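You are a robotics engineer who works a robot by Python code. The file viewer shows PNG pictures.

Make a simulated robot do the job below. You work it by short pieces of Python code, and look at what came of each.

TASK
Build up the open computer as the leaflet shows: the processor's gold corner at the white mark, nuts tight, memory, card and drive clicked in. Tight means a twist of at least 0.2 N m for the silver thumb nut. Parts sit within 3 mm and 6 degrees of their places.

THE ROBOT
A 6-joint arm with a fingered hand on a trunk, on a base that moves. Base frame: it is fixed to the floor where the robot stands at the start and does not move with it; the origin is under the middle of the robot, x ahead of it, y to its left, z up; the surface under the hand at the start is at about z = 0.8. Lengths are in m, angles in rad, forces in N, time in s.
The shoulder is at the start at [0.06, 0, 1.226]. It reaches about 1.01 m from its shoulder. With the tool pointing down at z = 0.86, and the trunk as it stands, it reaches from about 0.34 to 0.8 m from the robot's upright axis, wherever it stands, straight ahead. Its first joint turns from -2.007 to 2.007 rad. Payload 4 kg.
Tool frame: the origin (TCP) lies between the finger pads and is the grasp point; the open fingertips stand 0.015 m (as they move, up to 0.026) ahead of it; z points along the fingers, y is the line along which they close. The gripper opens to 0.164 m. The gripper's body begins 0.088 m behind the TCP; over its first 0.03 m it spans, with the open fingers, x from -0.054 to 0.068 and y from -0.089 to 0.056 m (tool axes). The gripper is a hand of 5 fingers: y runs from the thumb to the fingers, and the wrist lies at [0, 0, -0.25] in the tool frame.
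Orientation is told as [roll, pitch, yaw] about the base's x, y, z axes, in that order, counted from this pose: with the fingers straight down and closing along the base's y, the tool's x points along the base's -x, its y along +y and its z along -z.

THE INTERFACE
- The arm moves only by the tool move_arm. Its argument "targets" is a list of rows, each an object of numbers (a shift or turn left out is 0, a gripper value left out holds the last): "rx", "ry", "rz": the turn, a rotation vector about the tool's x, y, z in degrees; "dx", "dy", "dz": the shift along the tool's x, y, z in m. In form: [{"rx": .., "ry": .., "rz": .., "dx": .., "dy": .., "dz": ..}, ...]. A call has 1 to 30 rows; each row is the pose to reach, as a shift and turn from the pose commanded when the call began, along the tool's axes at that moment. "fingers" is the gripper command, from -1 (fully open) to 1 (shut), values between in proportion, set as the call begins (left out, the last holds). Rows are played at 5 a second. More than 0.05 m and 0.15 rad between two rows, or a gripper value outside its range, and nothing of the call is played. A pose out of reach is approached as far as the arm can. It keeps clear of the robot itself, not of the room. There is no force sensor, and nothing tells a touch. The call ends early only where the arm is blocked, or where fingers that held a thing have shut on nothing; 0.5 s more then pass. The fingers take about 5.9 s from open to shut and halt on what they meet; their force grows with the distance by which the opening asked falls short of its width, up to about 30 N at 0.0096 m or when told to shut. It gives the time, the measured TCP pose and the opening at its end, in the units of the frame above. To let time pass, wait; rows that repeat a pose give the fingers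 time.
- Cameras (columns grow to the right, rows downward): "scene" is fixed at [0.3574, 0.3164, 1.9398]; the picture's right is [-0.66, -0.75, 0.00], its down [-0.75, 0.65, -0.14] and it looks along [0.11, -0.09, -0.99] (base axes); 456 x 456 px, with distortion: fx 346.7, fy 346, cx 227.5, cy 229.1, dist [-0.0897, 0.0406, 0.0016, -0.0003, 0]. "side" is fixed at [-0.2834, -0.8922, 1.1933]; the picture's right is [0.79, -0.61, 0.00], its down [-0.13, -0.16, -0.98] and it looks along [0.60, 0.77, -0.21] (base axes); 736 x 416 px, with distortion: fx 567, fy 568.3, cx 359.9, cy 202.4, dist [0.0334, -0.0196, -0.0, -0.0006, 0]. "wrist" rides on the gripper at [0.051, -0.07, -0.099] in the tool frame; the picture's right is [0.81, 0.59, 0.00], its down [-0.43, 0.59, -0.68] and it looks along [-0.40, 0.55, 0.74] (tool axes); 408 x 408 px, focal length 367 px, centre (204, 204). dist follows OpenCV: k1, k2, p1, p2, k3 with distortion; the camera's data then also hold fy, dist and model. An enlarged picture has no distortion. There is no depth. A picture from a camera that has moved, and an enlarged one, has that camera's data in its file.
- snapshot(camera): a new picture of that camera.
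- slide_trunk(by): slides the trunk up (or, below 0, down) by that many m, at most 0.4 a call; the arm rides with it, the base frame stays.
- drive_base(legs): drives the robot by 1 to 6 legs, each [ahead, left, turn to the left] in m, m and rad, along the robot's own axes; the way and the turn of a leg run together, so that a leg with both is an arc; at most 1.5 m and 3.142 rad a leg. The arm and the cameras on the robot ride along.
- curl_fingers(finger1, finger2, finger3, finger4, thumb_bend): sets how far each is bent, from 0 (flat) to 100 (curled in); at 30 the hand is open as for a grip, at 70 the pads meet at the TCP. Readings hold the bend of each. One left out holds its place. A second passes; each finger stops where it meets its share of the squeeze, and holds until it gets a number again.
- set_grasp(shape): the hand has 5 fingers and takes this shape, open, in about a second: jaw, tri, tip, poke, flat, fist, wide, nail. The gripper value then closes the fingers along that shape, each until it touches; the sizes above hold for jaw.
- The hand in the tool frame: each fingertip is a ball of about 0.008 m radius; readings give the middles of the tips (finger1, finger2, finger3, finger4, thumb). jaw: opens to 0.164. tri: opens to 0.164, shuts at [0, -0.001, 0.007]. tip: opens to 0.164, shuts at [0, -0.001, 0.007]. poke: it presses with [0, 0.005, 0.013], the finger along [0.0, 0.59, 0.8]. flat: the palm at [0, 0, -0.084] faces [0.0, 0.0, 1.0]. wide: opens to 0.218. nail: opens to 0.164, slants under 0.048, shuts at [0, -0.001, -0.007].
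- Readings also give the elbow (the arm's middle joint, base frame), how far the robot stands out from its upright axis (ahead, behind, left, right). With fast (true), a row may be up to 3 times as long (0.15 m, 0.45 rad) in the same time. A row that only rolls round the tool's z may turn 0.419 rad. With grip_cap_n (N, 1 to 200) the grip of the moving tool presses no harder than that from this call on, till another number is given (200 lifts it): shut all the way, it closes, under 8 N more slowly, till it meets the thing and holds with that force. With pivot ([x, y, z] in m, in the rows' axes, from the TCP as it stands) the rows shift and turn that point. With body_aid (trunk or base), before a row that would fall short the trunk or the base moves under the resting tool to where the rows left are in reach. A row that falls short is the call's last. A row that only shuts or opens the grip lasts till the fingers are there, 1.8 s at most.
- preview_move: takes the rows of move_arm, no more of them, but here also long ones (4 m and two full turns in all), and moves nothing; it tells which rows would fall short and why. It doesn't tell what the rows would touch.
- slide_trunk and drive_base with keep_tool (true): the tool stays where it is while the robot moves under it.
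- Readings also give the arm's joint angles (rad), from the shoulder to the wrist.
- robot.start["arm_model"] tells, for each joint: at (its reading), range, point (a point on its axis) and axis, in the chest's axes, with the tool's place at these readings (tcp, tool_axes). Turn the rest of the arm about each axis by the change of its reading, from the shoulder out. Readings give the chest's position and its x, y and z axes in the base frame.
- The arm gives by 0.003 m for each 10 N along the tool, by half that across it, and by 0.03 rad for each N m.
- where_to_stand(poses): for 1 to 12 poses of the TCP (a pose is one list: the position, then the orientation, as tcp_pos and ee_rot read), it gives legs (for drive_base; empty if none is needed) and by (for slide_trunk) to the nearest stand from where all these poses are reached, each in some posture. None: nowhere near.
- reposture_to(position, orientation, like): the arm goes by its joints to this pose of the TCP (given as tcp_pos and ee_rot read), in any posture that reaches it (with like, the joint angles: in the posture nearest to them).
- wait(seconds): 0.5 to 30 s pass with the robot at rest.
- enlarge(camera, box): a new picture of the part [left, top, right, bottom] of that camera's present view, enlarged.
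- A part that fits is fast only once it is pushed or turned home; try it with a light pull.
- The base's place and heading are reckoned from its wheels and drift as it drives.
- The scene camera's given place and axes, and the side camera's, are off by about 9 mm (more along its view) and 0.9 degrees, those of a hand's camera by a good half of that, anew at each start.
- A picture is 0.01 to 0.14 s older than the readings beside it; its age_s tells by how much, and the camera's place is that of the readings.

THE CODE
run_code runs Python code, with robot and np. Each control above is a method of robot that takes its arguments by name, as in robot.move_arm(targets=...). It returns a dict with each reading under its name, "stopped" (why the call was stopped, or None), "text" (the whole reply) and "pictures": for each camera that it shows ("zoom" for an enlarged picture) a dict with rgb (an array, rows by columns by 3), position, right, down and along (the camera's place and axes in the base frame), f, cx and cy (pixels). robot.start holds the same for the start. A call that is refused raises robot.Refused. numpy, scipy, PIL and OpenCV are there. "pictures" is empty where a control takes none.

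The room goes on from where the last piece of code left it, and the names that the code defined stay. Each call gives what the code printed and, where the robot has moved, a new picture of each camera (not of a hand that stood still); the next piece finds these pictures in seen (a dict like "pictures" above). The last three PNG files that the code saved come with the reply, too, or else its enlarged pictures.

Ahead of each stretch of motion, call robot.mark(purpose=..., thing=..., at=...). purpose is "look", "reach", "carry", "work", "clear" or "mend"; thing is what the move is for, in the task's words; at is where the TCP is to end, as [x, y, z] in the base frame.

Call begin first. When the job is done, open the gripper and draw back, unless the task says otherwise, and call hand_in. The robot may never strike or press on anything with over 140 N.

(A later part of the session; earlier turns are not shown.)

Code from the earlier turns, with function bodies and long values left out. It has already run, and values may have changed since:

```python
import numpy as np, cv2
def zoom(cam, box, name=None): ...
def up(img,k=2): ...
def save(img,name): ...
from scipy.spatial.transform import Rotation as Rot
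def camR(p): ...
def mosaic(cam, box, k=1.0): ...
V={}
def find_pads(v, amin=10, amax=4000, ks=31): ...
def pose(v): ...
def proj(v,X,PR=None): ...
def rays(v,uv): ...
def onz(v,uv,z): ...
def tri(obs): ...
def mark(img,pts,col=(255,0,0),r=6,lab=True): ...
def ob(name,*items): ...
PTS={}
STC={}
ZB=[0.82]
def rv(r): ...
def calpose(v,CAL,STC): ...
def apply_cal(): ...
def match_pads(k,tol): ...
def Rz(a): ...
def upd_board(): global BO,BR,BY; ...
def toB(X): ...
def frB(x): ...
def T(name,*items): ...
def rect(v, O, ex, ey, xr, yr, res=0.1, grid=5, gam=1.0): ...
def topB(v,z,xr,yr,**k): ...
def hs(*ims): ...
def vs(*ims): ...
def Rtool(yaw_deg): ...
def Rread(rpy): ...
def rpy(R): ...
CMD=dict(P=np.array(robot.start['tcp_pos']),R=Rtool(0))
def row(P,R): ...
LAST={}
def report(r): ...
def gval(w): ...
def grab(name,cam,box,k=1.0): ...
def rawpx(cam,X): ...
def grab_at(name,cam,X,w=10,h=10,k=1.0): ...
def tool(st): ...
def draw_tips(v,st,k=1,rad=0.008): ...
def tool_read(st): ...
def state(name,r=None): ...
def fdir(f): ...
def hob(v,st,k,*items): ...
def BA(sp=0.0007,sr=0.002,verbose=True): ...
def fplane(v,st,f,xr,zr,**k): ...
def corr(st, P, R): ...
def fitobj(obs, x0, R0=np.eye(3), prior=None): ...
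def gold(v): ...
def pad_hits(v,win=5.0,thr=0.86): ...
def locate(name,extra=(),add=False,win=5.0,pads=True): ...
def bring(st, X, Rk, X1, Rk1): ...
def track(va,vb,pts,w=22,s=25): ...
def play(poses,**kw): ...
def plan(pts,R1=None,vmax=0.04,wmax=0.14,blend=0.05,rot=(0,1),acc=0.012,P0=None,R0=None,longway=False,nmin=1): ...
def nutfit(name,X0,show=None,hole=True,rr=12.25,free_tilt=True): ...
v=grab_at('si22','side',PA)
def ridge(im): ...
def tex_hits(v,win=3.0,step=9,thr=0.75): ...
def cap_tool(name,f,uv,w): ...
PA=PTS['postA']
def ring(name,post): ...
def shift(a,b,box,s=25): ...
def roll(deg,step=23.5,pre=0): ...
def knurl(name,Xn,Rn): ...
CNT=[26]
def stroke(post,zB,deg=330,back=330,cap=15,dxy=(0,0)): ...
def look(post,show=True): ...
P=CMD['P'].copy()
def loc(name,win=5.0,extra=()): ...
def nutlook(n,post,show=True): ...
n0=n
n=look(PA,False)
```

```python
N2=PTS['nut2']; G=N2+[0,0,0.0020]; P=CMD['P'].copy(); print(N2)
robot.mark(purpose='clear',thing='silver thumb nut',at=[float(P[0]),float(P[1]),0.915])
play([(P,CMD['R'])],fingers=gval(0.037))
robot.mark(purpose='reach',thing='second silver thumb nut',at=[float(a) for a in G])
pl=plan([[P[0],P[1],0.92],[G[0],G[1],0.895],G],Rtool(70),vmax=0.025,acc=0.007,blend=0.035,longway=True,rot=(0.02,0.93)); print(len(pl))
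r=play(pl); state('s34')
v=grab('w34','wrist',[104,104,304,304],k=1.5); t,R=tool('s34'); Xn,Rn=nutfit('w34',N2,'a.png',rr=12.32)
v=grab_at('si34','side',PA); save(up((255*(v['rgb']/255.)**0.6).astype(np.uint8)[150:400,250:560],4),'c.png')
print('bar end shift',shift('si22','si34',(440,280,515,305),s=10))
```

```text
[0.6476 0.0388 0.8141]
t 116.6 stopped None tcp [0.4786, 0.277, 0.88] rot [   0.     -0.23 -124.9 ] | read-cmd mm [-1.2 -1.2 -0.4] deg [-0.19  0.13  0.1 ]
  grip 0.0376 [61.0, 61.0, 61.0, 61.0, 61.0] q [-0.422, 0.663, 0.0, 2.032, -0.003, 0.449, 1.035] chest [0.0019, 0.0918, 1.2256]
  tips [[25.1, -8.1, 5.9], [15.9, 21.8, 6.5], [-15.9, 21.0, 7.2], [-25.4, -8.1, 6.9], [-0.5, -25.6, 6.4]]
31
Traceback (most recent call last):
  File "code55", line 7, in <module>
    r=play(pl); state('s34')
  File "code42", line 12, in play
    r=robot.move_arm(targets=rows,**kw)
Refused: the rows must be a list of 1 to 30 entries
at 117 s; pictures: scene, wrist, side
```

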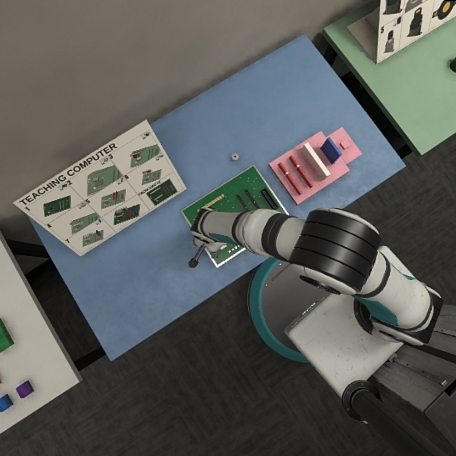

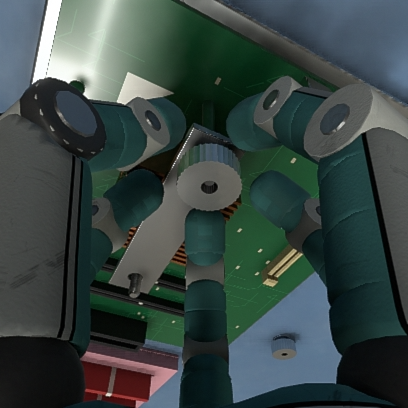

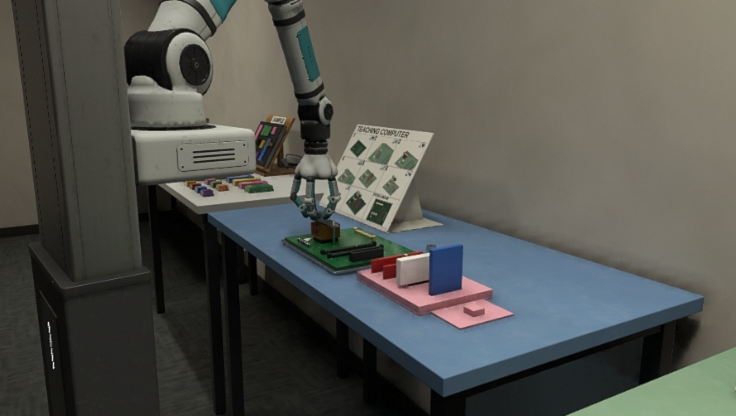

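```python
pl=plan([[P[0],P[1],0.925],[G[0],G[1],0.895],G],Rtool(70),vmax=0.025,acc=0.007,blend=0.035,longway=True,rot=(0,0.98),wmax=0.145); print(len(pl))
r=play(pl); state('s34')
v=grab('w34','wrist',[104,104,304,304],k=1.5); t,R=tool('s34'); Xn,Rn=nutfit('w34',N2,'a.png',rr=12.32)
v=grab_at('si34','side',PA); save(up((255*(v['rgb']/255.)**0.6).astype(np.uint8)[150:400,250:560],4),'c.png')
print('bar end shift',shift('si22','si34',(440,280,515,305),s=10))
```

```text
28
t 122.5 stopped None tcp [0.6471, 0.0374, 0.8167] rot [ 0.34  0.4  69.61] | read-cmd mm [-0.5 -1.4  0.6] deg [-0.26  0.46 -0.39]
  grip 0.0377 [61.0, 61.0, 61.0, 61.0, 61.0] q [0.087, 1.028, 0.0, 1.497, -0.005, 0.621, -2.871] chest [0.0015, 0.09, 1.2254]
  tips [[25.1, -8.1, 5.9], [15.9, 21.8, 6.5], [-15.9, 21.0, 7.2], [-25.3, -8.0, 5.2], [0.3, -26.9, 6.3]]
s34 cam-derived tcp [0.6463 0.0386 0.8152] rpy [ 0.2   0.31 69.65] | minus cmd [-1.3 -0.3 -1. ] [-0.22  0.3  -0.35]
w34 nut top B [ 167.91 -107.24   -0.56] tilt deg [-0.03 -0.06] | in tool [-1.26 -0.74  1.69] axis [0.31 0.27] inl 0.99
bar end shift [-0.51  0.06  0.92]
at 123 s; pictures: scene, wrist, side, a.png, c.png
```

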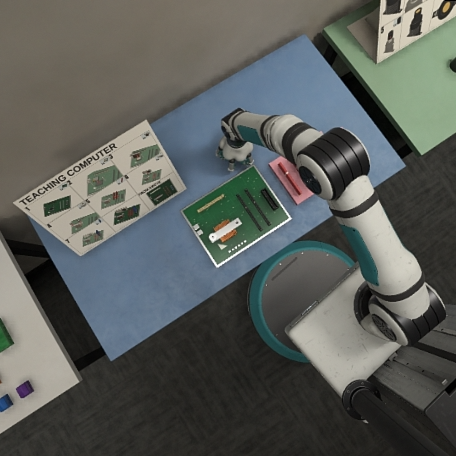

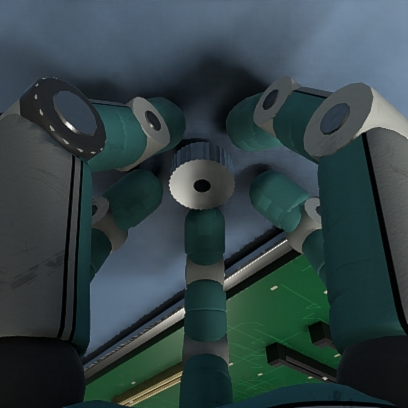

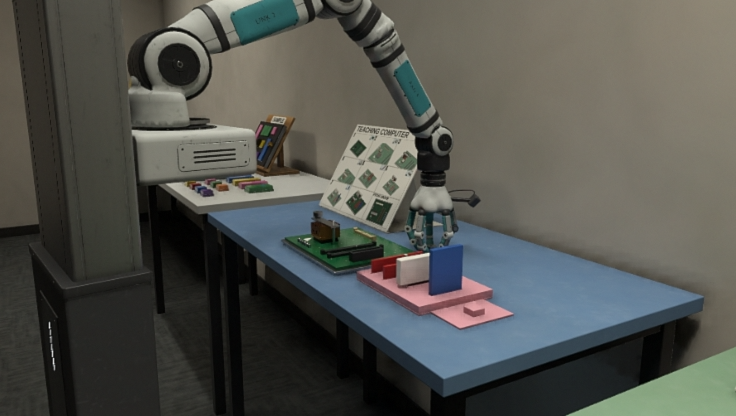

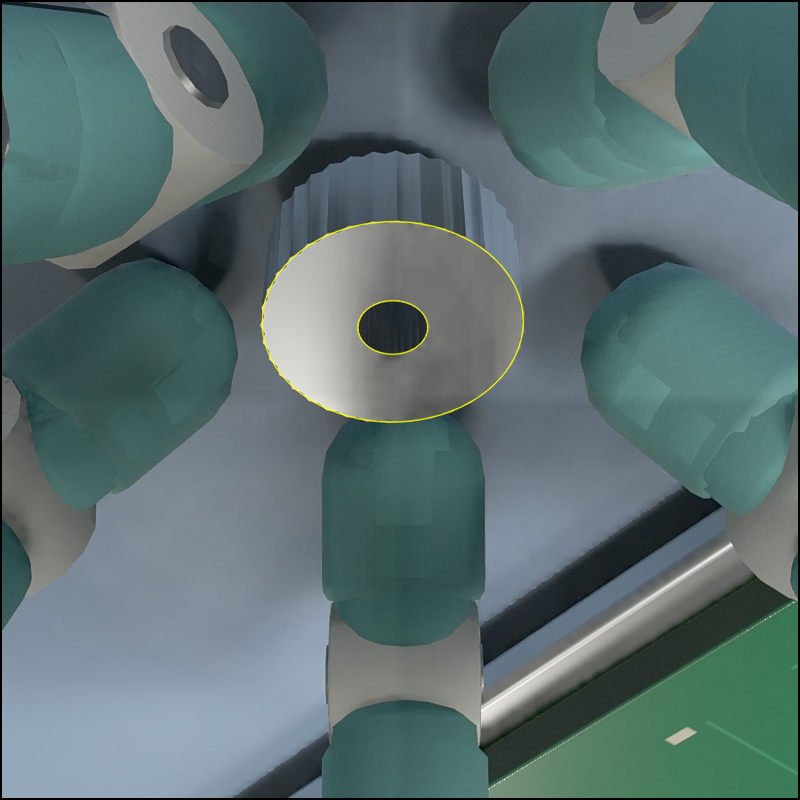

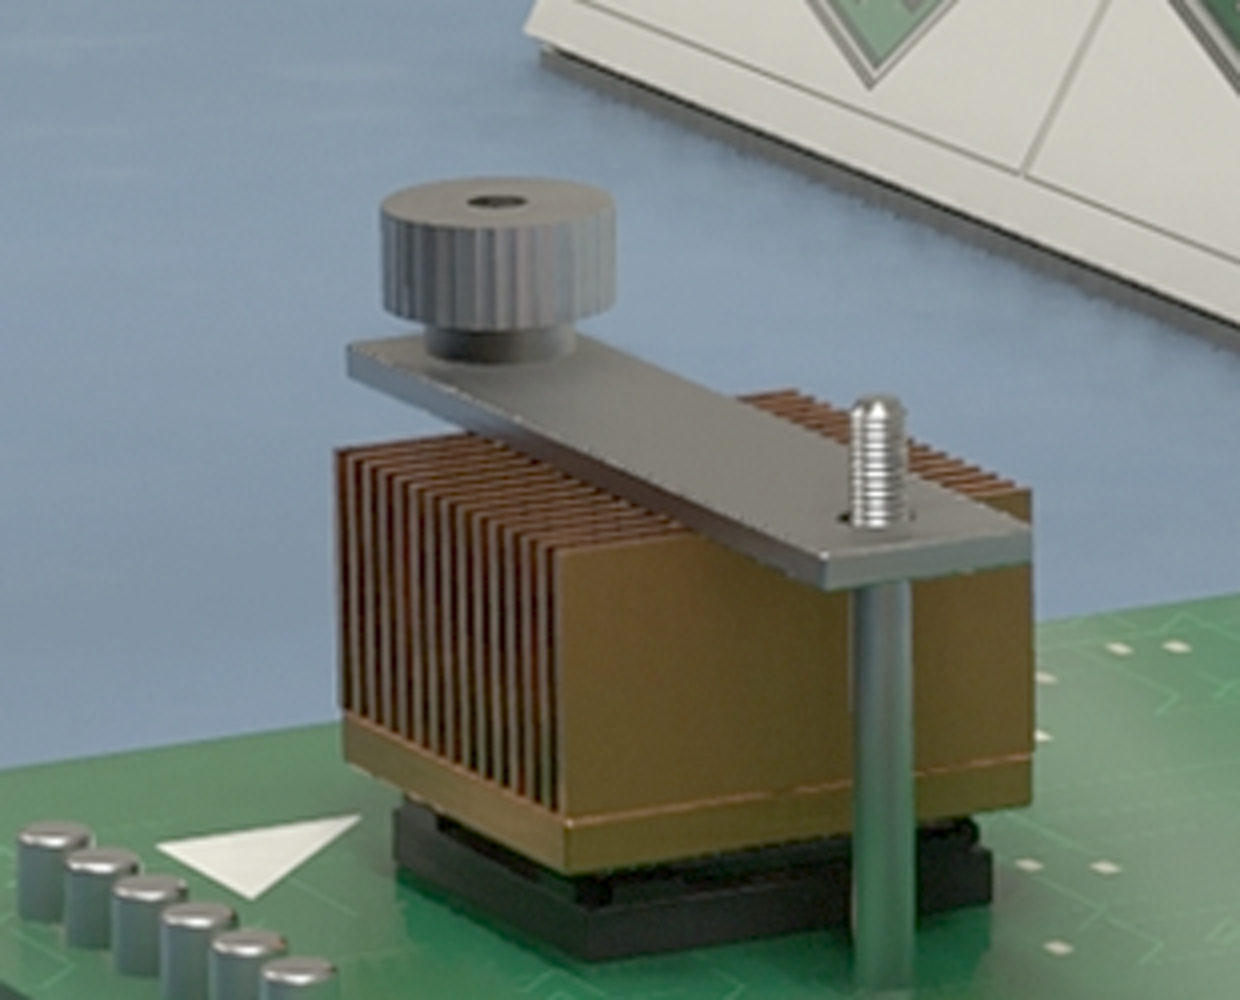

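```python
Pn=CMD['P']+R@np.array([-0.0011,-0.0005,0])
play([(Pn,CMD['R'])]*3,fingers=gval(0.012),grip_cap_n=15)
PB=PTS['postB']; H=PB+[0,0,0.0162+0.0005+0.005]+np.array([-0.0008,0.0006,0])
robot.mark(purpose='carry',thing='second silver thumb nut',at=[float(a) for a in PB+[0,0,0.008]])
P=CMD['P'].copy(); pl=plan([[P[0],P[1],0.90],[H[0],H[1],0.925],H],Rtool(89),vmax=0.028,blend=0.04,acc=0.007,rot=(.1,.85)); print(len(pl))
if LAST['r']['grip_width']>0.018:
    r=play(pl); n=look(PB,True); print(toB(PB))
```

```text
t 123.6 stopped None tcp [0.6466, 0.0382, 0.816] rot [ 0.23  0.34 70.02] | read-cmd mm [-1.9 -1.5 -0.1] deg [-0.24  0.33  0.01]
  grip 0.0201 [65.0, 66.0, 66.0, 66.0, 65.0] q [0.086, 1.03, 0.0, 1.492, -0.005, 0.625, -2.876] chest [0.0015, 0.09, 1.2254]
  tips [[17.4, -4.8, 5.8], [10.9, 13.9, 5.5], [-9.8, 13.7, 5.8], [-16.1, -5.2, 5.8], [-0.2, -16.6, 6.1]]
16
t 127.2 stopped None tcp [0.4663, 0.1904, 0.8968] rot [ 0.34  0.   89.04] | read-cmd mm [-1.3 -0.5  0. ] deg [0.01 0.34 0.04]
  grip 0.0199 [66.0, 66.0, 66.0, 66.0, 65.0] q [-0.241, 0.565, 0.0, 2.166, 0.007, 0.415, -2.892] chest [0.0016, 0.0911, 1.225]
  tips [[17.7, -6.2, 6.0], [9.6, 14.5, 6.2], [-10.0, 13.8, 5.7], [-15.7, -6.5, 5.6], [0.2, -16.1, 6.5]]
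s34 cam-derived tcp [0.4652 0.1916 0.8955] rpy [ 0.35 -0.04 89.05] | minus cmd [-2.4  0.7 -1.3] [0.04 0.35 0.05]
w34 5 pads, res px [0.1 0.1 0.1 0.  0.1]
  tool [0.4674 0.1904 0.8962] B [-30.83  18.02  82.18] rpy [ 0.35 -0.02 89.06] true-cmd [-0.21 -0.53 -0.55] sd [0.16 0.15 0.12 1.63 1.76 0.68]
w34 5 pads, res px [0.  0.1 0.  0.1 0.2 0.1 0.1 0.1 0.1 0.4 0.2]
  tool [0.4674 0.1904 0.8962] B [-30.82  18.04  82.17] rpy [ 0.37 -0.02 89.07] true-cmd [-0.2  -0.52 -0.57] sd [0.15 0.12 0.1  1.36 1.71 0.54]
w34 nut top B [-31.18  17.95  81.35] tilt deg [-0.16  0.53] | in tool [0.04 0.36 0.82] axis [-0.19 -0.16] inl 0.98
knurl (36, 2.0, 0.127) yaw err 0.07
[-29.8175  18.0913  61.038 ]
at 127 s; pictures: scene, wrist, side, a.png, c.png
```

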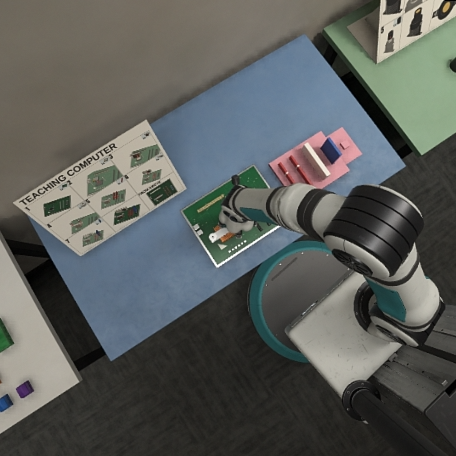

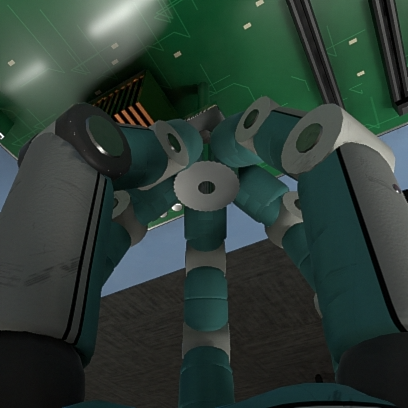

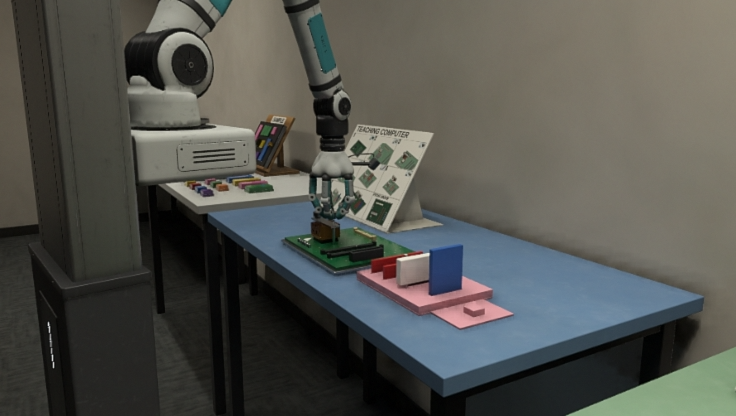

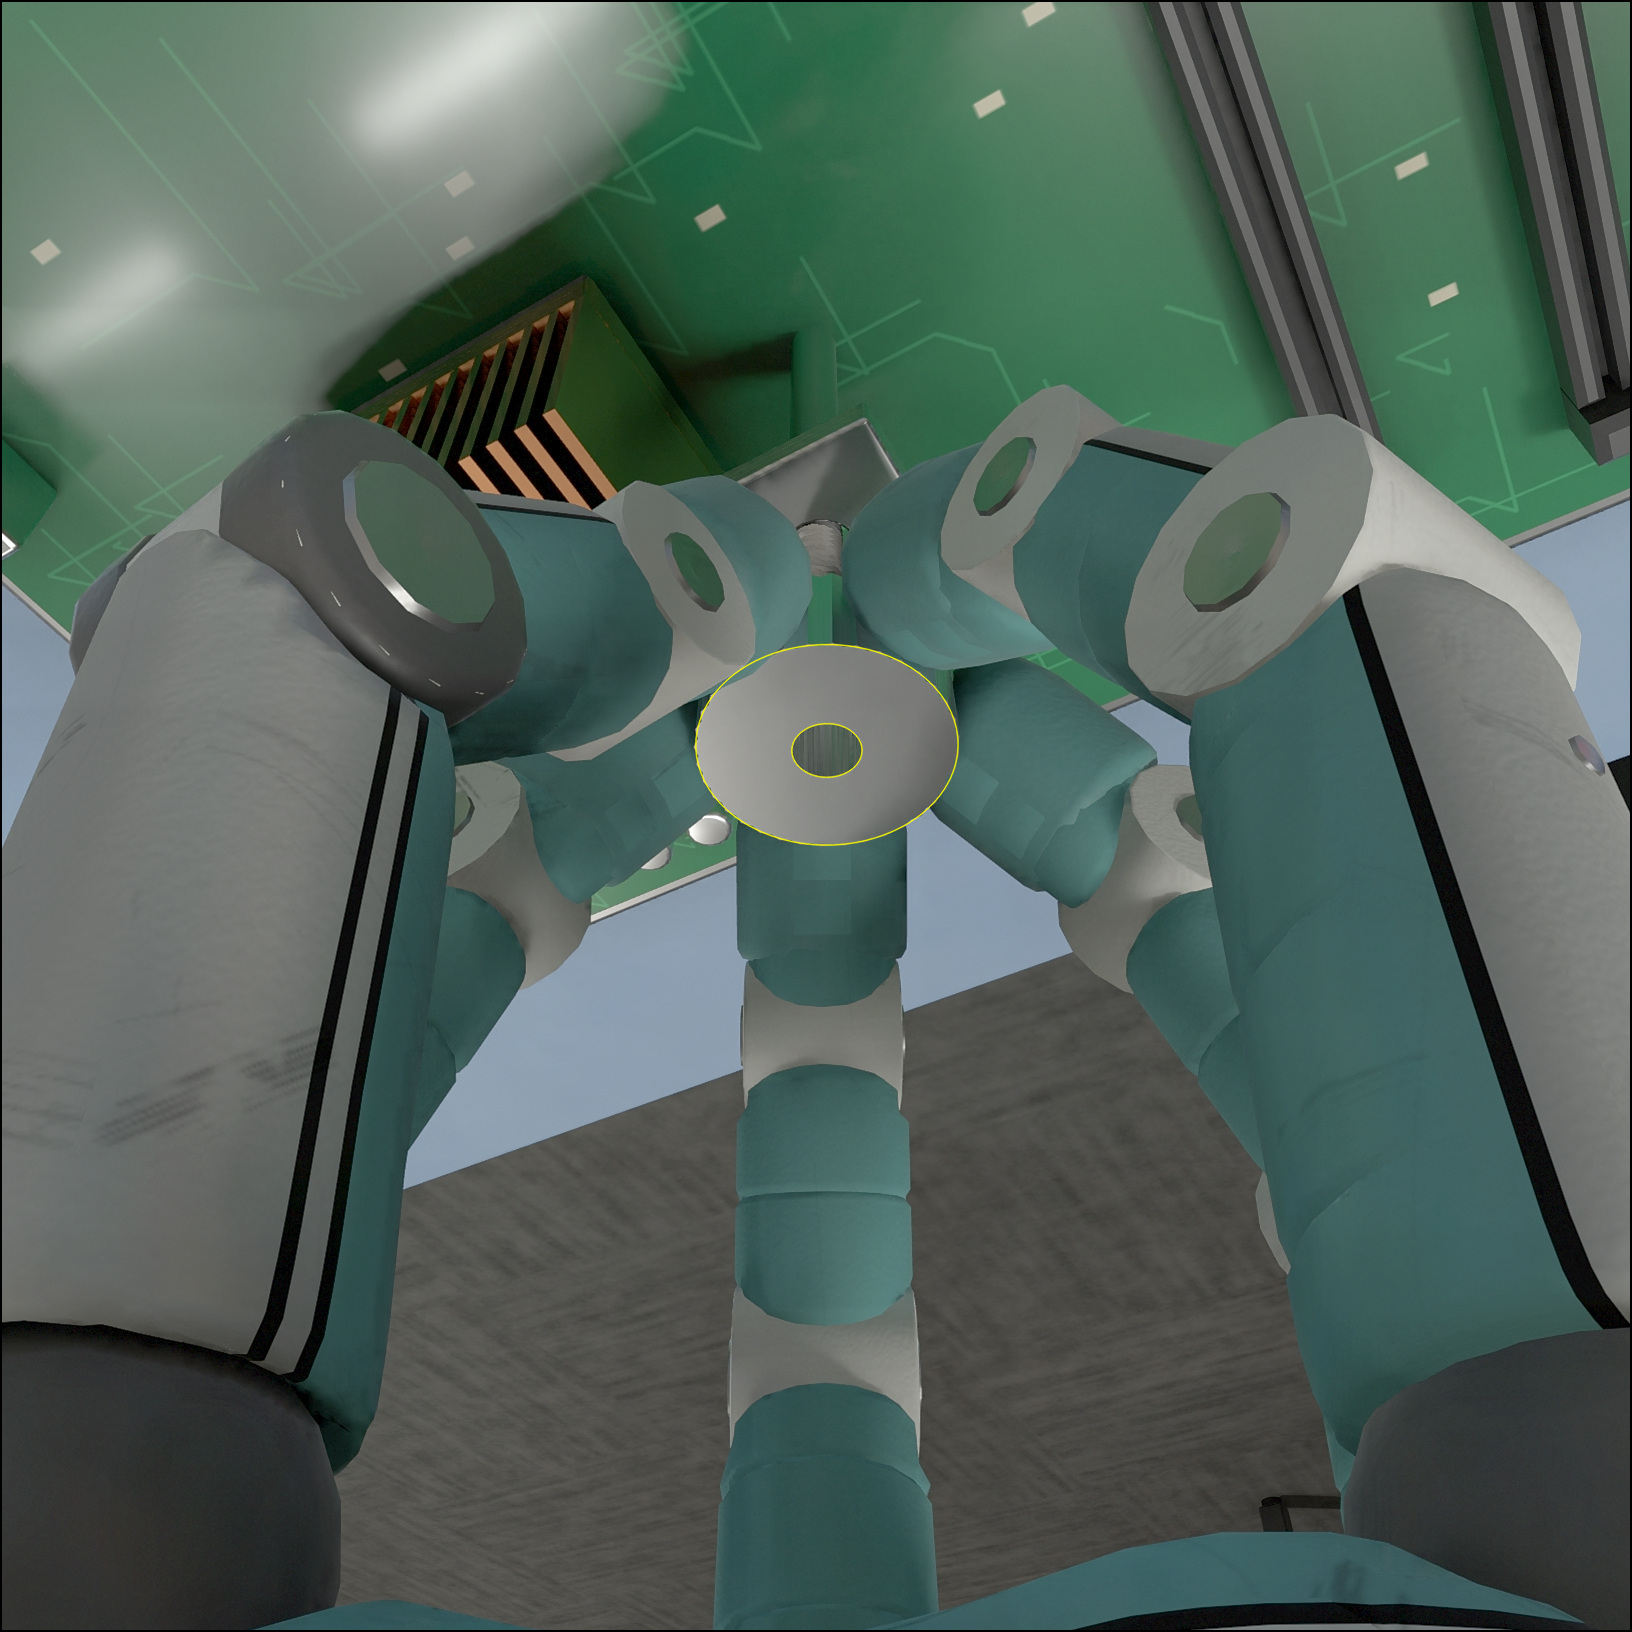

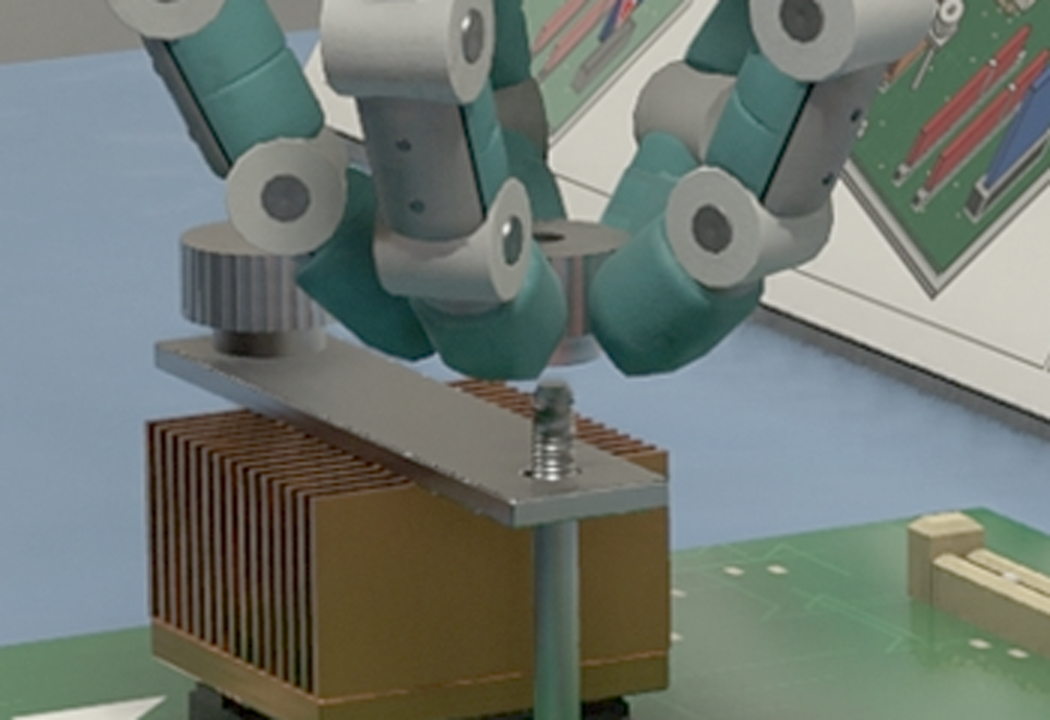

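```python
Pc=CMD['P']+BR@np.array([0.00125,0.00015,0])+[0,0,(67.3-81.35)*1e-3]; dz=CMD['P'][2]-Pc[2]
r=play([(Pc+[0,0,dz*a],CMD['R']) for a in (.93,.8,.62,.44,.26,.1,0)]); n=look(PB,False)
```

```text
t 128.8 stopped None tcp [0.4687, 0.1897, 0.8844] rot [ 0.23 -0.06 89.09] | read-cmd mm [-0.2 -1.2  1.7] deg [0.06 0.23 0.1 ]
  grip 0.0199 [66.0, 66.0, 66.0, 66.0, 65.0] q [-0.239, 0.602, 0.0, 2.154, 0.009, 0.389, -2.896] chest [0.0016, 0.0913, 1.2251]
  tips [[17.7, -6.2, 6.0], [9.6, 14.5, 6.2], [-10.0, 13.8, 5.7], [-15.7, -6.5, 5.6], [0.2, -16.1, 6.5]]
s35 cam-derived tcp [0.467  0.1902 0.8827] rpy [ 0.36 -0.06 89.06] | minus cmd [-1.8 -0.7 -0. ] [0.07 0.36 0.06]
w35 5 pads, res px [0.1 0.  0.1 0.  0. ]
  tool [0.4691 0.1902 0.8836] B [-29.13  18.09  69.56] rpy [ 0.35 -0.06 89.07] true-cmd [ 0.22 -0.67  0.88] sd [0.14 0.14 0.23 1.84 1.85 0.97]
w35 5 pads, res px [0.1 0.1 0.1 0.  0.1 0.3 0.1 0.2 0.1 0.1 0.1 0.1 0.  0.1]
  tool [0.4691 0.1902 0.8836] B [-29.13  18.11  69.55] rpy [ 0.36 -0.04 89.08] true-cmd [ 0.23 -0.66  0.86] sd [0.11 0.12 0.1  1.55 1.62 0.59]
w35 nut top B [-29.61  18.07  68.81] tilt deg [0.08 0.07] | in tool [-0.02  0.48  0.74] axis [0.03 0.29] inl 0.97
knurl (36, 1.61, 0.129) yaw err 0.08
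at 129 s; pictures: scene, wrist, side, c.png
```

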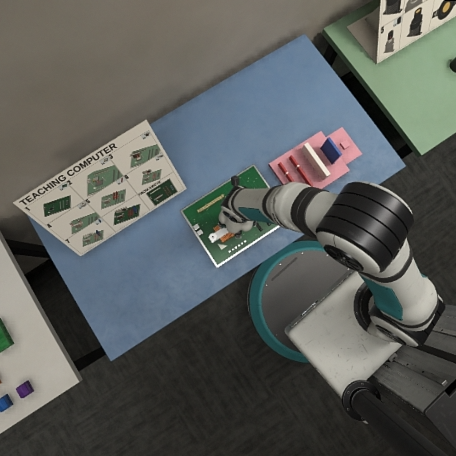

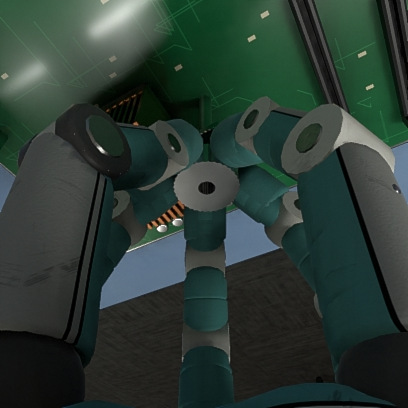

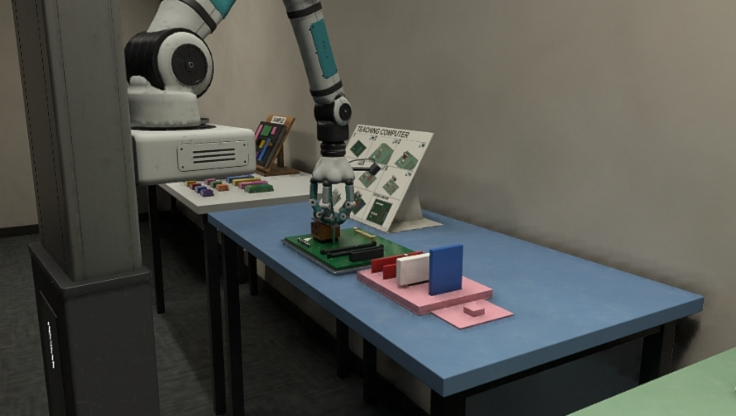

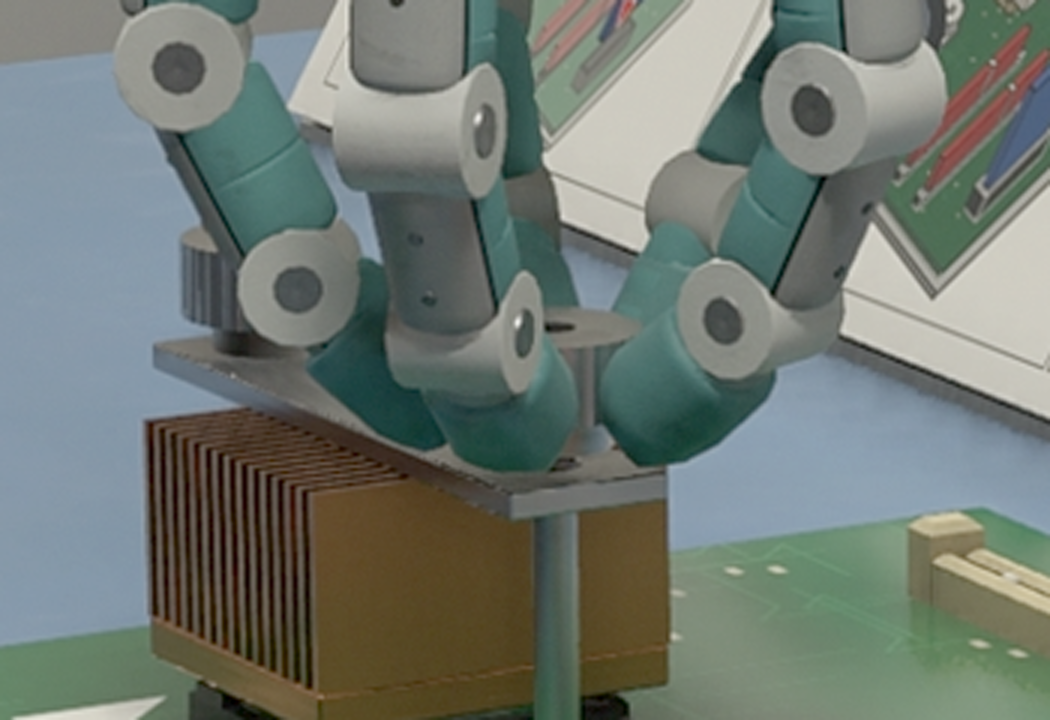

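```python
robot.mark(purpose='work',thing='second silver thumb nut',at=[float(a) for a in PB+[0,0,0.005]])
def stroke(post,zB,deg=330,back=330,cap=15,dxy=(0,0),w=0.012):
    play(roll(-back,pre=2),fingers=gval(0.032))
    P=CMD['P'].copy(); P[2]=ZB[0]+zB*1e-3; P[:2]+=np.array(dxy)*1e-3
    play([(P,CMD['R'])]*3,fingers=gval(w),grip_cap_n=cap)
    r=play(roll(deg)); return r,look(post,False)
r=play(roll(330)); n=look(PB,False); print('bar end',shift('si34','si'+n,(345,240,375,258),s=8))
if toB(tool('s'+n)[0])[2]<69.1:
    for z,d in ((68.6,(-.3,0)),(67.8,(0,0)),(67.5,(0,0))):
        r,n=stroke(PB,z,dxy=d); print('bar end',shift('si34','si'+n,(345,243,375,258),s=8))
        if r['stopped']: break
```

```text
t 132.4 stopped None tcp [0.4675, 0.1912, 0.883] rot [  0.29   0.11 119.06] | read-cmd mm [-1.4  0.3  0.3] deg [-0.24  0.19  0.06]
  grip 0.02 [66.0, 66.0, 66.0, 66.0, 65.0] q [-0.241, 0.604, 0.0, 2.154, 0.0, 0.387, 2.876] chest [0.0016, 0.0911, 1.225]
  tips [[17.7, -6.2, 6.0], [9.6, 14.5, 6.2], [-10.0, 13.8, 5.7], [-15.7, -6.5, 5.6], [0.2, -16.1, 6.5]]
s36 cam-derived tcp [0.4657 0.1902 0.8831] rpy [  0.31  -0.07 119.03] | minus cmd [-3.2 -0.7  0.4] [-0.09  0.3   0.03]
w36 6 pads, res px [0.1 0.1 0.1 0.2 0.4 0.1]
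  tool [0.469  0.1905 0.8829] B [-29.24  18.36  68.82] rpy [  0.29  -0.07 119.09] true-cmd [ 0.15 -0.39  0.13] sd [0.12 0.1  0.11 1.1  1.8  0.61]
w36 6 pads, res px [0.  0.1 0.  0.1 0.5 0.1 0.2 0.1 0.1 0.1]
  tool [0.469  0.1905 0.8828] B [-29.23  18.37  68.81] rpy [  0.3   -0.08 119.09] true-cmd [ 0.16 -0.39  0.13] sd [0.12 0.08 0.1  1.03 1.77 0.55]
w36 nut top B [-29.35  18.14  68.18] tilt deg [-0.2  -0.09] | in tool [0.11 0.23 0.64] axis [-0.3   0.28] inl 0.88
knurl (36, 3.09, 0.101) yaw err 0.09
bar end [-0.42  0.72  0.72]
t 137.2 stopped None tcp [0.4676, 0.1909, 0.883] rot [ 0.17  0.4  89.04] | read-cmd mm [-1.3  0.   0.3] deg [-0.4   0.18  0.04]
  grip 0.0324 [62.0, 62.0, 62.0, 62.0, 62.0] q [-0.244, 0.602, 0.0, 2.154, -0.014, 0.387, -2.871] chest [0.0017, 0.0911, 1.225]
  tips [[23.2, -8.0, 7.4], [13.6, 18.4, 5.4], [-15.8, 19.5, 5.8], [-23.4, -8.6, 7.7], [-0.4, -24.3, 6.3]]
t 138.6 stopped None tcp [0.4669, 0.1907, 0.8828] rot [ 0.34  0.4  88.81] | read-cmd mm [-1.7 -0.2  0.2] deg [-0.39  0.35 -0.19]
  grip 0.0213 [66.0, 66.0, 65.0, 66.0, 65.0] q [-0.244, 0.604, 0.0, 2.155, -0.012, 0.386, -2.868] chest [0.0017, 0.091, 1.225]
  tips [[15.6, -5.6, 5.7], [9.2, 13.6, 5.9], [-9.8, 14.5, 5.9], [-16.3, -5.7, 6.3], [0.1, -17.1, 6.1]]
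t 142.2 stopped None tcp [0.4682, 0.191, 0.8813] rot [  0.17  -0.06 118.95] | read-cmd mm [-0.4  0.1 -1.3] deg [-0.03  0.18 -0.05]
  grip 0.0208 [66.0, 66.0, 66.0, 66.0, 65.0] q [-0.241, 0.606, 0.0, 2.155, 0.005, 0.384, 2.873] chest [0.0027, 0.0914, 1.2272]
  tips [[15.1, -5.3, 6.2], [9.2, 13.6, 5.9], [-9.8, 14.5, 5.9], [-16.3, -5.7, 6.3], [0.1, -17.1, 6.1]]
s37 cam-derived tcp [0.4668 0.1902 0.8816] rpy [  0.24  -0.12 118.84] | minus cmd [-1.7 -0.7 -1. ] [-0.01  0.26 -0.16]
w37 6 pads, res px [0.1 0.2 0.1 0.2 0.2 0.3]
  tool [0.4688 0.1902 0.8811] B [-29.41  18.07  67.11] rpy [  0.24  -0.12 118.98] true-cmd [ 0.24 -0.65 -1.49] sd [0.13 0.12 0.18 1.68 1.84 0.8 ]
w37 6 pads, res px [0.  0.2 0.  0.3 0.2 0.4 0.1 0.  0.3 0.4]
  tool [0.4688 0.1903 0.8811] B [-29.39  18.09  67.11] rpy [  0.25  -0.12 118.98] true-cmd [ 0.26 -0.63 -1.49] sd [0.13 0.11 0.17 1.64 1.84 0.76]
w37 nut top B [-29.47  18.15  67.16] tilt deg [-0.11 -0.2 ] | in tool [-0.09  0.03 -0.05] axis [-0.31  0.36] inl 0.89
knurl (36, 3.6, 0.124) yaw err -0.02
bar end [ 0.71 -0.84  0.69]
t 147.1 stopped None tcp [0.4673, 0.1903, 0.8829] rot [ 0.23  0.46 89.04] | read-cmd mm [-1.3 -0.6  0.3] deg [-0.45  0.24  0.04]
  grip 0.0317 [62.0, 62.0, 63.0, 62.0, 62.0] q [-0.243, 0.604, 0.0, 2.155, -0.01, 0.387, -2.875] chest [0.0021, 0.0914, 1.226]
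  tips [[22.9, -7.2, 6.5], [14.2, 19.8, 6.7], [-14.8, 19.4, 5.9], [-22.9, -6.8, 6.8], [0.5, -24.2, 6.1]]
t 149.0 stopped None tcp [0.4682, 0.19, 0.8815] rot [ 0.17  0.46 88.98] | read-cmd mm [-0.4 -0.9 -0.3] deg [-0.46  0.18 -0.02]
  grip 0.0216 [66.0, 66.0, 66.0, 66.0, 64.0] q [-0.244, 0.606, 0.0, 2.155, -0.01, 0.382, -2.871] chest [0.003, 0.092, 1.2258]
  tips [[15.8, -5.8, 5.6], [9.4, 13.9, 6.1], [-9.6, 12.7, 5.4], [-15.7, -5.5, 5.8], [-0.2, -16.8, 6.1]]
t 152.6 stopped None tcp [0.4678, 0.1907, 0.8798] rot [  0.17   0.   118.83] | read-cmd mm [-0.8 -0.2 -2. ] deg [-0.08  0.15 -0.17]
  grip 0.0218 [66.0, 66.0, 66.0, 66.0, 65.0] q [-0.241, 0.607, 0.0, 2.157, 0.002, 0.379, 2.876] chest [0.003, 0.0918, 1.2259]
  tips [[15.8, -5.8, 5.6], [11.3, 13.7, 6.2], [-9.6, 12.7, 5.4], [-15.7, -5.5, 5.8], [-0.2, -16.8, 6.1]]
s38 cam-derived tcp [0.4666 0.1906 0.8789] rpy [  0.23  -0.05 118.84] | minus cmd [-1.9 -0.3 -2.9] [-0.07  0.22 -0.16]
w38 6 pads, res px [0.1 0.  0.1 0.2 0.2 0.3]
  tool [0.4687 0.1904 0.8801] B [-29.58  18.22  66.04] rpy [  0.22  -0.06 118.89] true-cmd [ 0.1  -0.49 -1.76] sd [0.13 0.12 0.18 1.66 1.84 0.76]
w38 6 pads, res px [0.1 0.  0.1 0.3 0.1 0.4 0.1 0.1 0.3 0.3]
  tool [0.4687 0.1904 0.8801] B [-29.56  18.24  66.05] rpy [  0.23  -0.05 118.89] true-cmd [ 0.12 -0.47 -1.75] sd [0.12 0.11 0.17 1.62 1.83 0.73]
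w38 nut top B [-29.35  18.16  66.22] tilt deg [-0.03 -0.  ] | in tool [ 0.19 -0.11 -0.18] axis [-0.08  0.21] inl 0.78
knurl (36, 3.74, 0.134) yaw err -0.11
bar end [ 0.13 -1.37  0.66]
t 157.6 stopped None tcp [0.4678, 0.1904, 0.8832] rot [ 0.17  0.11 89.15] | read-cmd mm [-0.8 -0.5  1.4] deg [-0.11  0.17  0.15]
  grip 0.0331 [62.0, 63.0, 62.0, 62.0, 62.0] q [-0.241, 0.604, 0.0, 2.155, 0.003, 0.386, -2.887] chest [0.0026, 0.0917, 1.2259]
  tips [[23.0, -6.7, 6.2], [14.3, 19.2, 5.7], [-13.8, 19.4, 6.5], [-21.7, -8.6, 6.5], [-0.3, -23.5, 5.5]]
t 159.0 stopped None tcp [0.4679, 0.19, 0.8832] rot [ 0.23  0.11 88.87] | read-cmd mm [-0.7 -0.9  1.7] deg [-0.11  0.23 -0.13]
  grip 0.0209 [66.0, 66.0, 66.0, 65.0, 65.0] q [-0.241, 0.602, 0.0, 2.157, 0.002, 0.382, -2.885] chest [0.0026, 0.0916, 1.2259]
  tips [[18.0, -5.0, 6.1], [10.8, 13.4, 6.0], [-10.0, 13.9, 5.7], [-17.2, -5.3, 5.8], [0.3, -16.9, 5.8]]
t 162.7 stopped None tcp [0.468, 0.19, 0.8822] rot [  0.46   0.17 118.83] | read-cmd mm [-0.6 -0.9  0.7] deg [-0.37  0.32 -0.17]
  grip 0.0202 [66.0, 66.0, 66.0, 65.0, 65.0] q [-0.243, 0.606, 0.0, 2.154, -0.01, 0.386, 2.889] chest [0.0027, 0.0917, 1.2259]
  tips [[15.2, -3.7, 5.7], [9.0, 14.0, 6.0], [-10.0, 13.9, 5.7], [-17.2, -5.3, 5.8], [0.3, -16.9, 5.8]]
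s39 cam-derived tcp [0.4676 0.1904 0.8801] rpy [  0.4    0.12 118.88] | minus cmd [-1.  -0.4 -1.4] [-0.29  0.29 -0.12]
w39 6 pads, res px [0.  0.1 0.1 0.3 0.2 0.2]
  tool [0.4691 0.1899 0.8814] B [-29.09  17.78  67.37] rpy [  0.41   0.13 118.9 ] true-cmd [ 0.52 -0.99 -0.13] sd [0.13 0.12 0.18 1.67 1.85 0.76]
w39 6 pads, res px [0.1 0.1 0.  0.3 0.2 0.3 0.1 0.  0.3 0.3]
  tool [0.4691 0.1899 0.8814] B [-29.07  17.8   67.37] rpy [  0.42   0.13 118.9 ] true-cmd [ 0.54 -0.97 -0.13] sd [0.13 0.11 0.17 1.64 1.84 0.73]
w39 nut top B [-29.93  18.11  64.69] tilt deg [ 0.06 -0.05] | in tool [-0.77  0.49  2.68] axis [0.16 0.49] inl 0.77
knurl (36, 3.65, 0.095) yaw err -0.1
bar end [-0.46 -1.29  0.67]
at 163 s; pictures: scene, wrist, side, c.png
```

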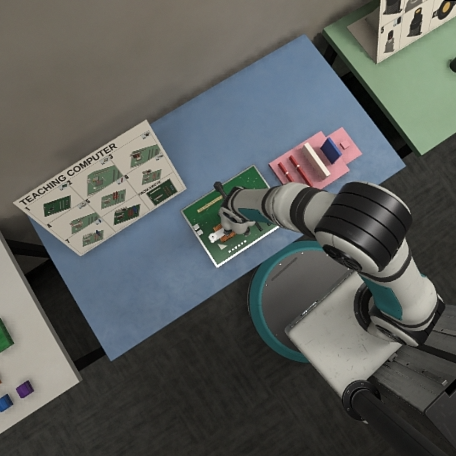

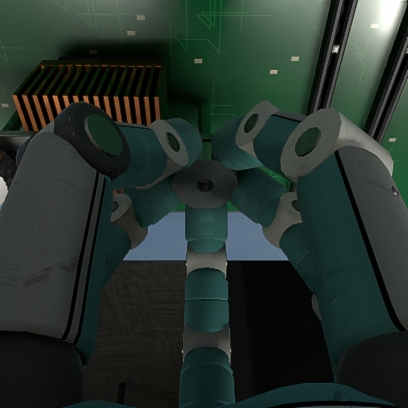

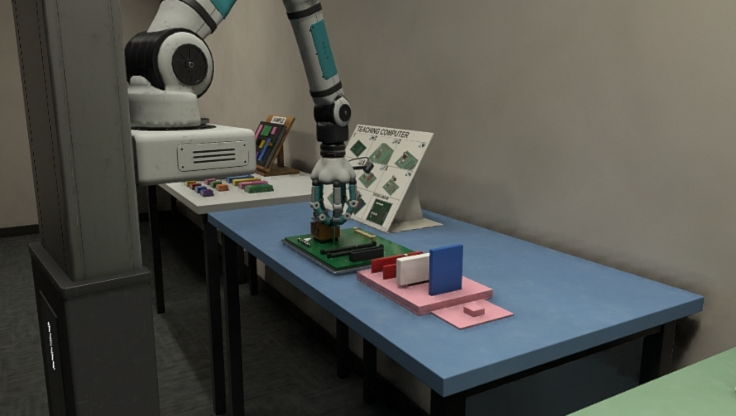

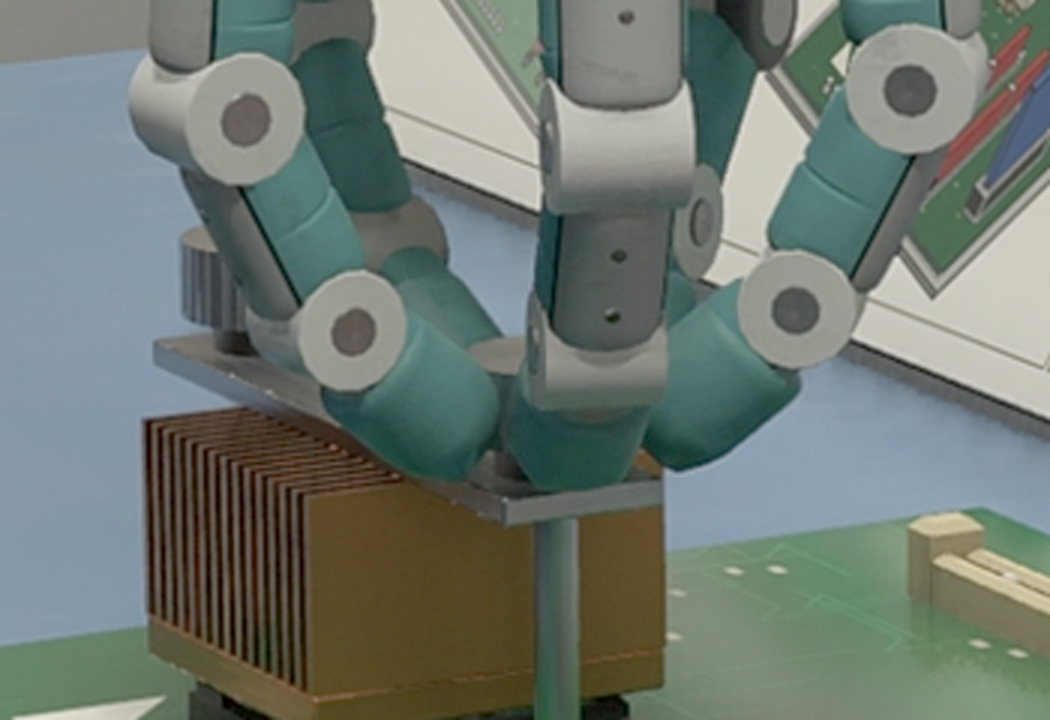

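```python
def f3x(n):
    v=V['w'+n]; g=np.sqrt(v['rgb'][1130:1190,700:950].astype(np.float32)).mean(0); d=np.linalg.norm(g[2:]-g[:-2],axis=1)
    a=d[:110].argmax(); b=140+d[140:].argmax(); return 701.5+(a+b)/2,b-a
print([(k,f3x(k)) for k in ('22','26','29','31','32','33','34','36','37','38','39')])
play(roll(-330,pre=2),fingers=gval(0.032))
P=CMD['P'].copy(); P[2]=ZB[0]+0.0668
play([(P,CMD['R'])]*3,fingers=gval(0.008),grip_cap_n=22)
n0=look(PB,False); print(f3x(n0))
play(roll(260)); n=look(PB,False); print(f3x(n))
save(hs(*[(255*(V['w'+k]['rgb'][420:1250,470:1170]/255.)**0.6).astype(np.uint8) for k in (n0,n)]),'a.png')
```

```text
[('22', (np.float64(822.0), np.int64(173))), ('26', (np.float64(826.0), np.int64(173))), ('29', (np.float64(824.5), np.int64(174))), ('31', (np.float64(824.0), np.int64(173))), ('32', (np.float64(818.5), np.int64(172))), ('33', (np.float64(822.0), np.int64(173))), ('34', (np.float64(823.0), np.int64(173))), ('36', (np.float64(822.0), np.int64(173))), ('37', (np.float64(823.0), np.int64(173))), ('38', (np.float64(824.0), np.int64(173))), ('39', (np.float64(826.0), np.int64(173)))]
t 167.6 stopped None tcp [0.4668, 0.189, 0.8837] rot [ 0.17  0.06 88.87] | read-cmd mm [-1.8 -1.9  2.2] deg [-0.05  0.17 -0.13]
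  grip 0.0317 [63.0, 62.0, 62.0, 62.0, 62.0] q [-0.241, 0.6, 0.0, 2.159, 0.003, 0.38, -2.887] chest [0.0017, 0.0919, 1.2261]
  tips [[21.9, -6.8, 6.2], [13.5, 19.5, 6.2], [-14.0, 19.0, 6.8], [-22.4, -6.5, 7.7], [0.7, -24.1, 5.8]]
t 169.0 stopped None tcp [0.4678, 0.1908, 0.8803] rot [ 0.23  0.17 88.87] | read-cmd mm [-0.8 -0.1 -0.5] deg [-0.17  0.23 -0.13]
  grip 0.0231 [67.0, 67.0, 66.0, 67.0, 64.0] q [-0.241, 0.607, 0.0, 2.155, 0.002, 0.379, -2.885] chest [0.0022, 0.0919, 1.2261]
  tips [[16.1, -6.0, 4.3], [9.3, 13.0, 5.6], [-10.1, 13.7, 5.8], [-16.0, -4.1, 5.1], [-0.2, -17.5, 5.6]]
s40 cam-derived tcp [0.4672 0.1912 0.8797] rpy [ 0.13  0.06 89.02] | minus cmd [-1.4  0.3 -1.1] [-0.05  0.13  0.02]
w40 5 pads, res px [0.  0.1 0.1 0.1 0.1]
  tool [0.4686 0.1902 0.8804] B [-29.61  17.99  66.32] rpy [ 0.14  0.07 88.97] true-cmd [ 0.03 -0.71 -0.48] sd [0.13 0.14 0.22 1.86 1.85 0.98]
w40 5 pads, res px [0.1 0.  0.1 0.1 0.1 0.  0.2 0.1 0.1 0.1 0.1 0.  0.1]
  tool [0.4686 0.1902 0.8803] B [-29.6   18.    66.29] rpy [ 0.15  0.09 88.96] true-cmd [ 0.04 -0.7  -0.51] sd [0.11 0.11 0.1  1.57 1.71 0.63]
w40 nut top B [-29.75  18.16  65.05] tilt deg [-0.06 -0.03] | in tool [-0.18  0.13  1.24] axis [0.03 0.19] inl 0.88
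knurl (31, -4.71, 0.084) yaw err -0.04
(np.float64(826.5), np.int64(172))
t 172.2 stopped None tcp [0.4734, 0.1943, 0.8849] rot [   0.      0.57 -171.09] | read-cmd mm [4.8 3.4 4.1] deg [ 0.09 -0.57 -0.09]
  grip 0.02 [72.0, 72.0, 72.0, 69.0, 65.0] q [-0.243, 0.6, 0.0, 2.152, 0.005, 0.377, 1.653] chest [0.0039, 0.0935, 1.2254]
  tips [[6.0, -6.5, 1.6], [9.1, 1.7, 0.5], [6.5, 12.7, -0.1], [-9.9, -9.4, 4.1], [0.2, -12.6, 3.8]]
s41 cam-derived tcp [0.4747 0.194  0.8837] rpy [  -0.03    0.79 -171.17] | minus cmd [6.2 3.1 2.8] [ 0.15 -0.78 -0.17]
w41 7 pads, res px [0.2 0.3 0.3 0.1 0.3 0.4 0.1]
  tool [0.4774 0.1989 0.8852] B [-22.09  27.78  71.21] rpy [  -0.04    0.76 -171.59] true-cmd [8.8  7.98 4.41] sd [0.11 0.12 0.21 1.74 1.33 0.82]
w41 7 pads, res px [0.4 0.2 0.3 0.1 0.2 0.5 0.1 0.1 0.1 0.1 0.5 0.2 0.1 0.1 0.3 0.4 0.2 0.2 0.1 0.3 0.6 0.2 0.2 0.1 0.5 0.2]
  tool [0.4774 0.1988 0.8852] B [-22.02  27.72  71.2 ] rpy [  -0.08    0.72 -171.59] true-cmd [8.87 7.91 4.4 ] sd [0.09 0.08 0.18 1.45 1.14 0.5 ]
w41 nut top B [-21.14  23.91  63.28] tilt deg [-3.88 15.53] | in tool [-0.31  3.91  7.91] axis [16.41 -1.63] inl 0.52
knurl (31, -3.16, 0.131) yaw err -0.59
(np.float64(843.0), np.int64(151))
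at 172 s; pictures: scene, wrist, side, c.png, a.png
```

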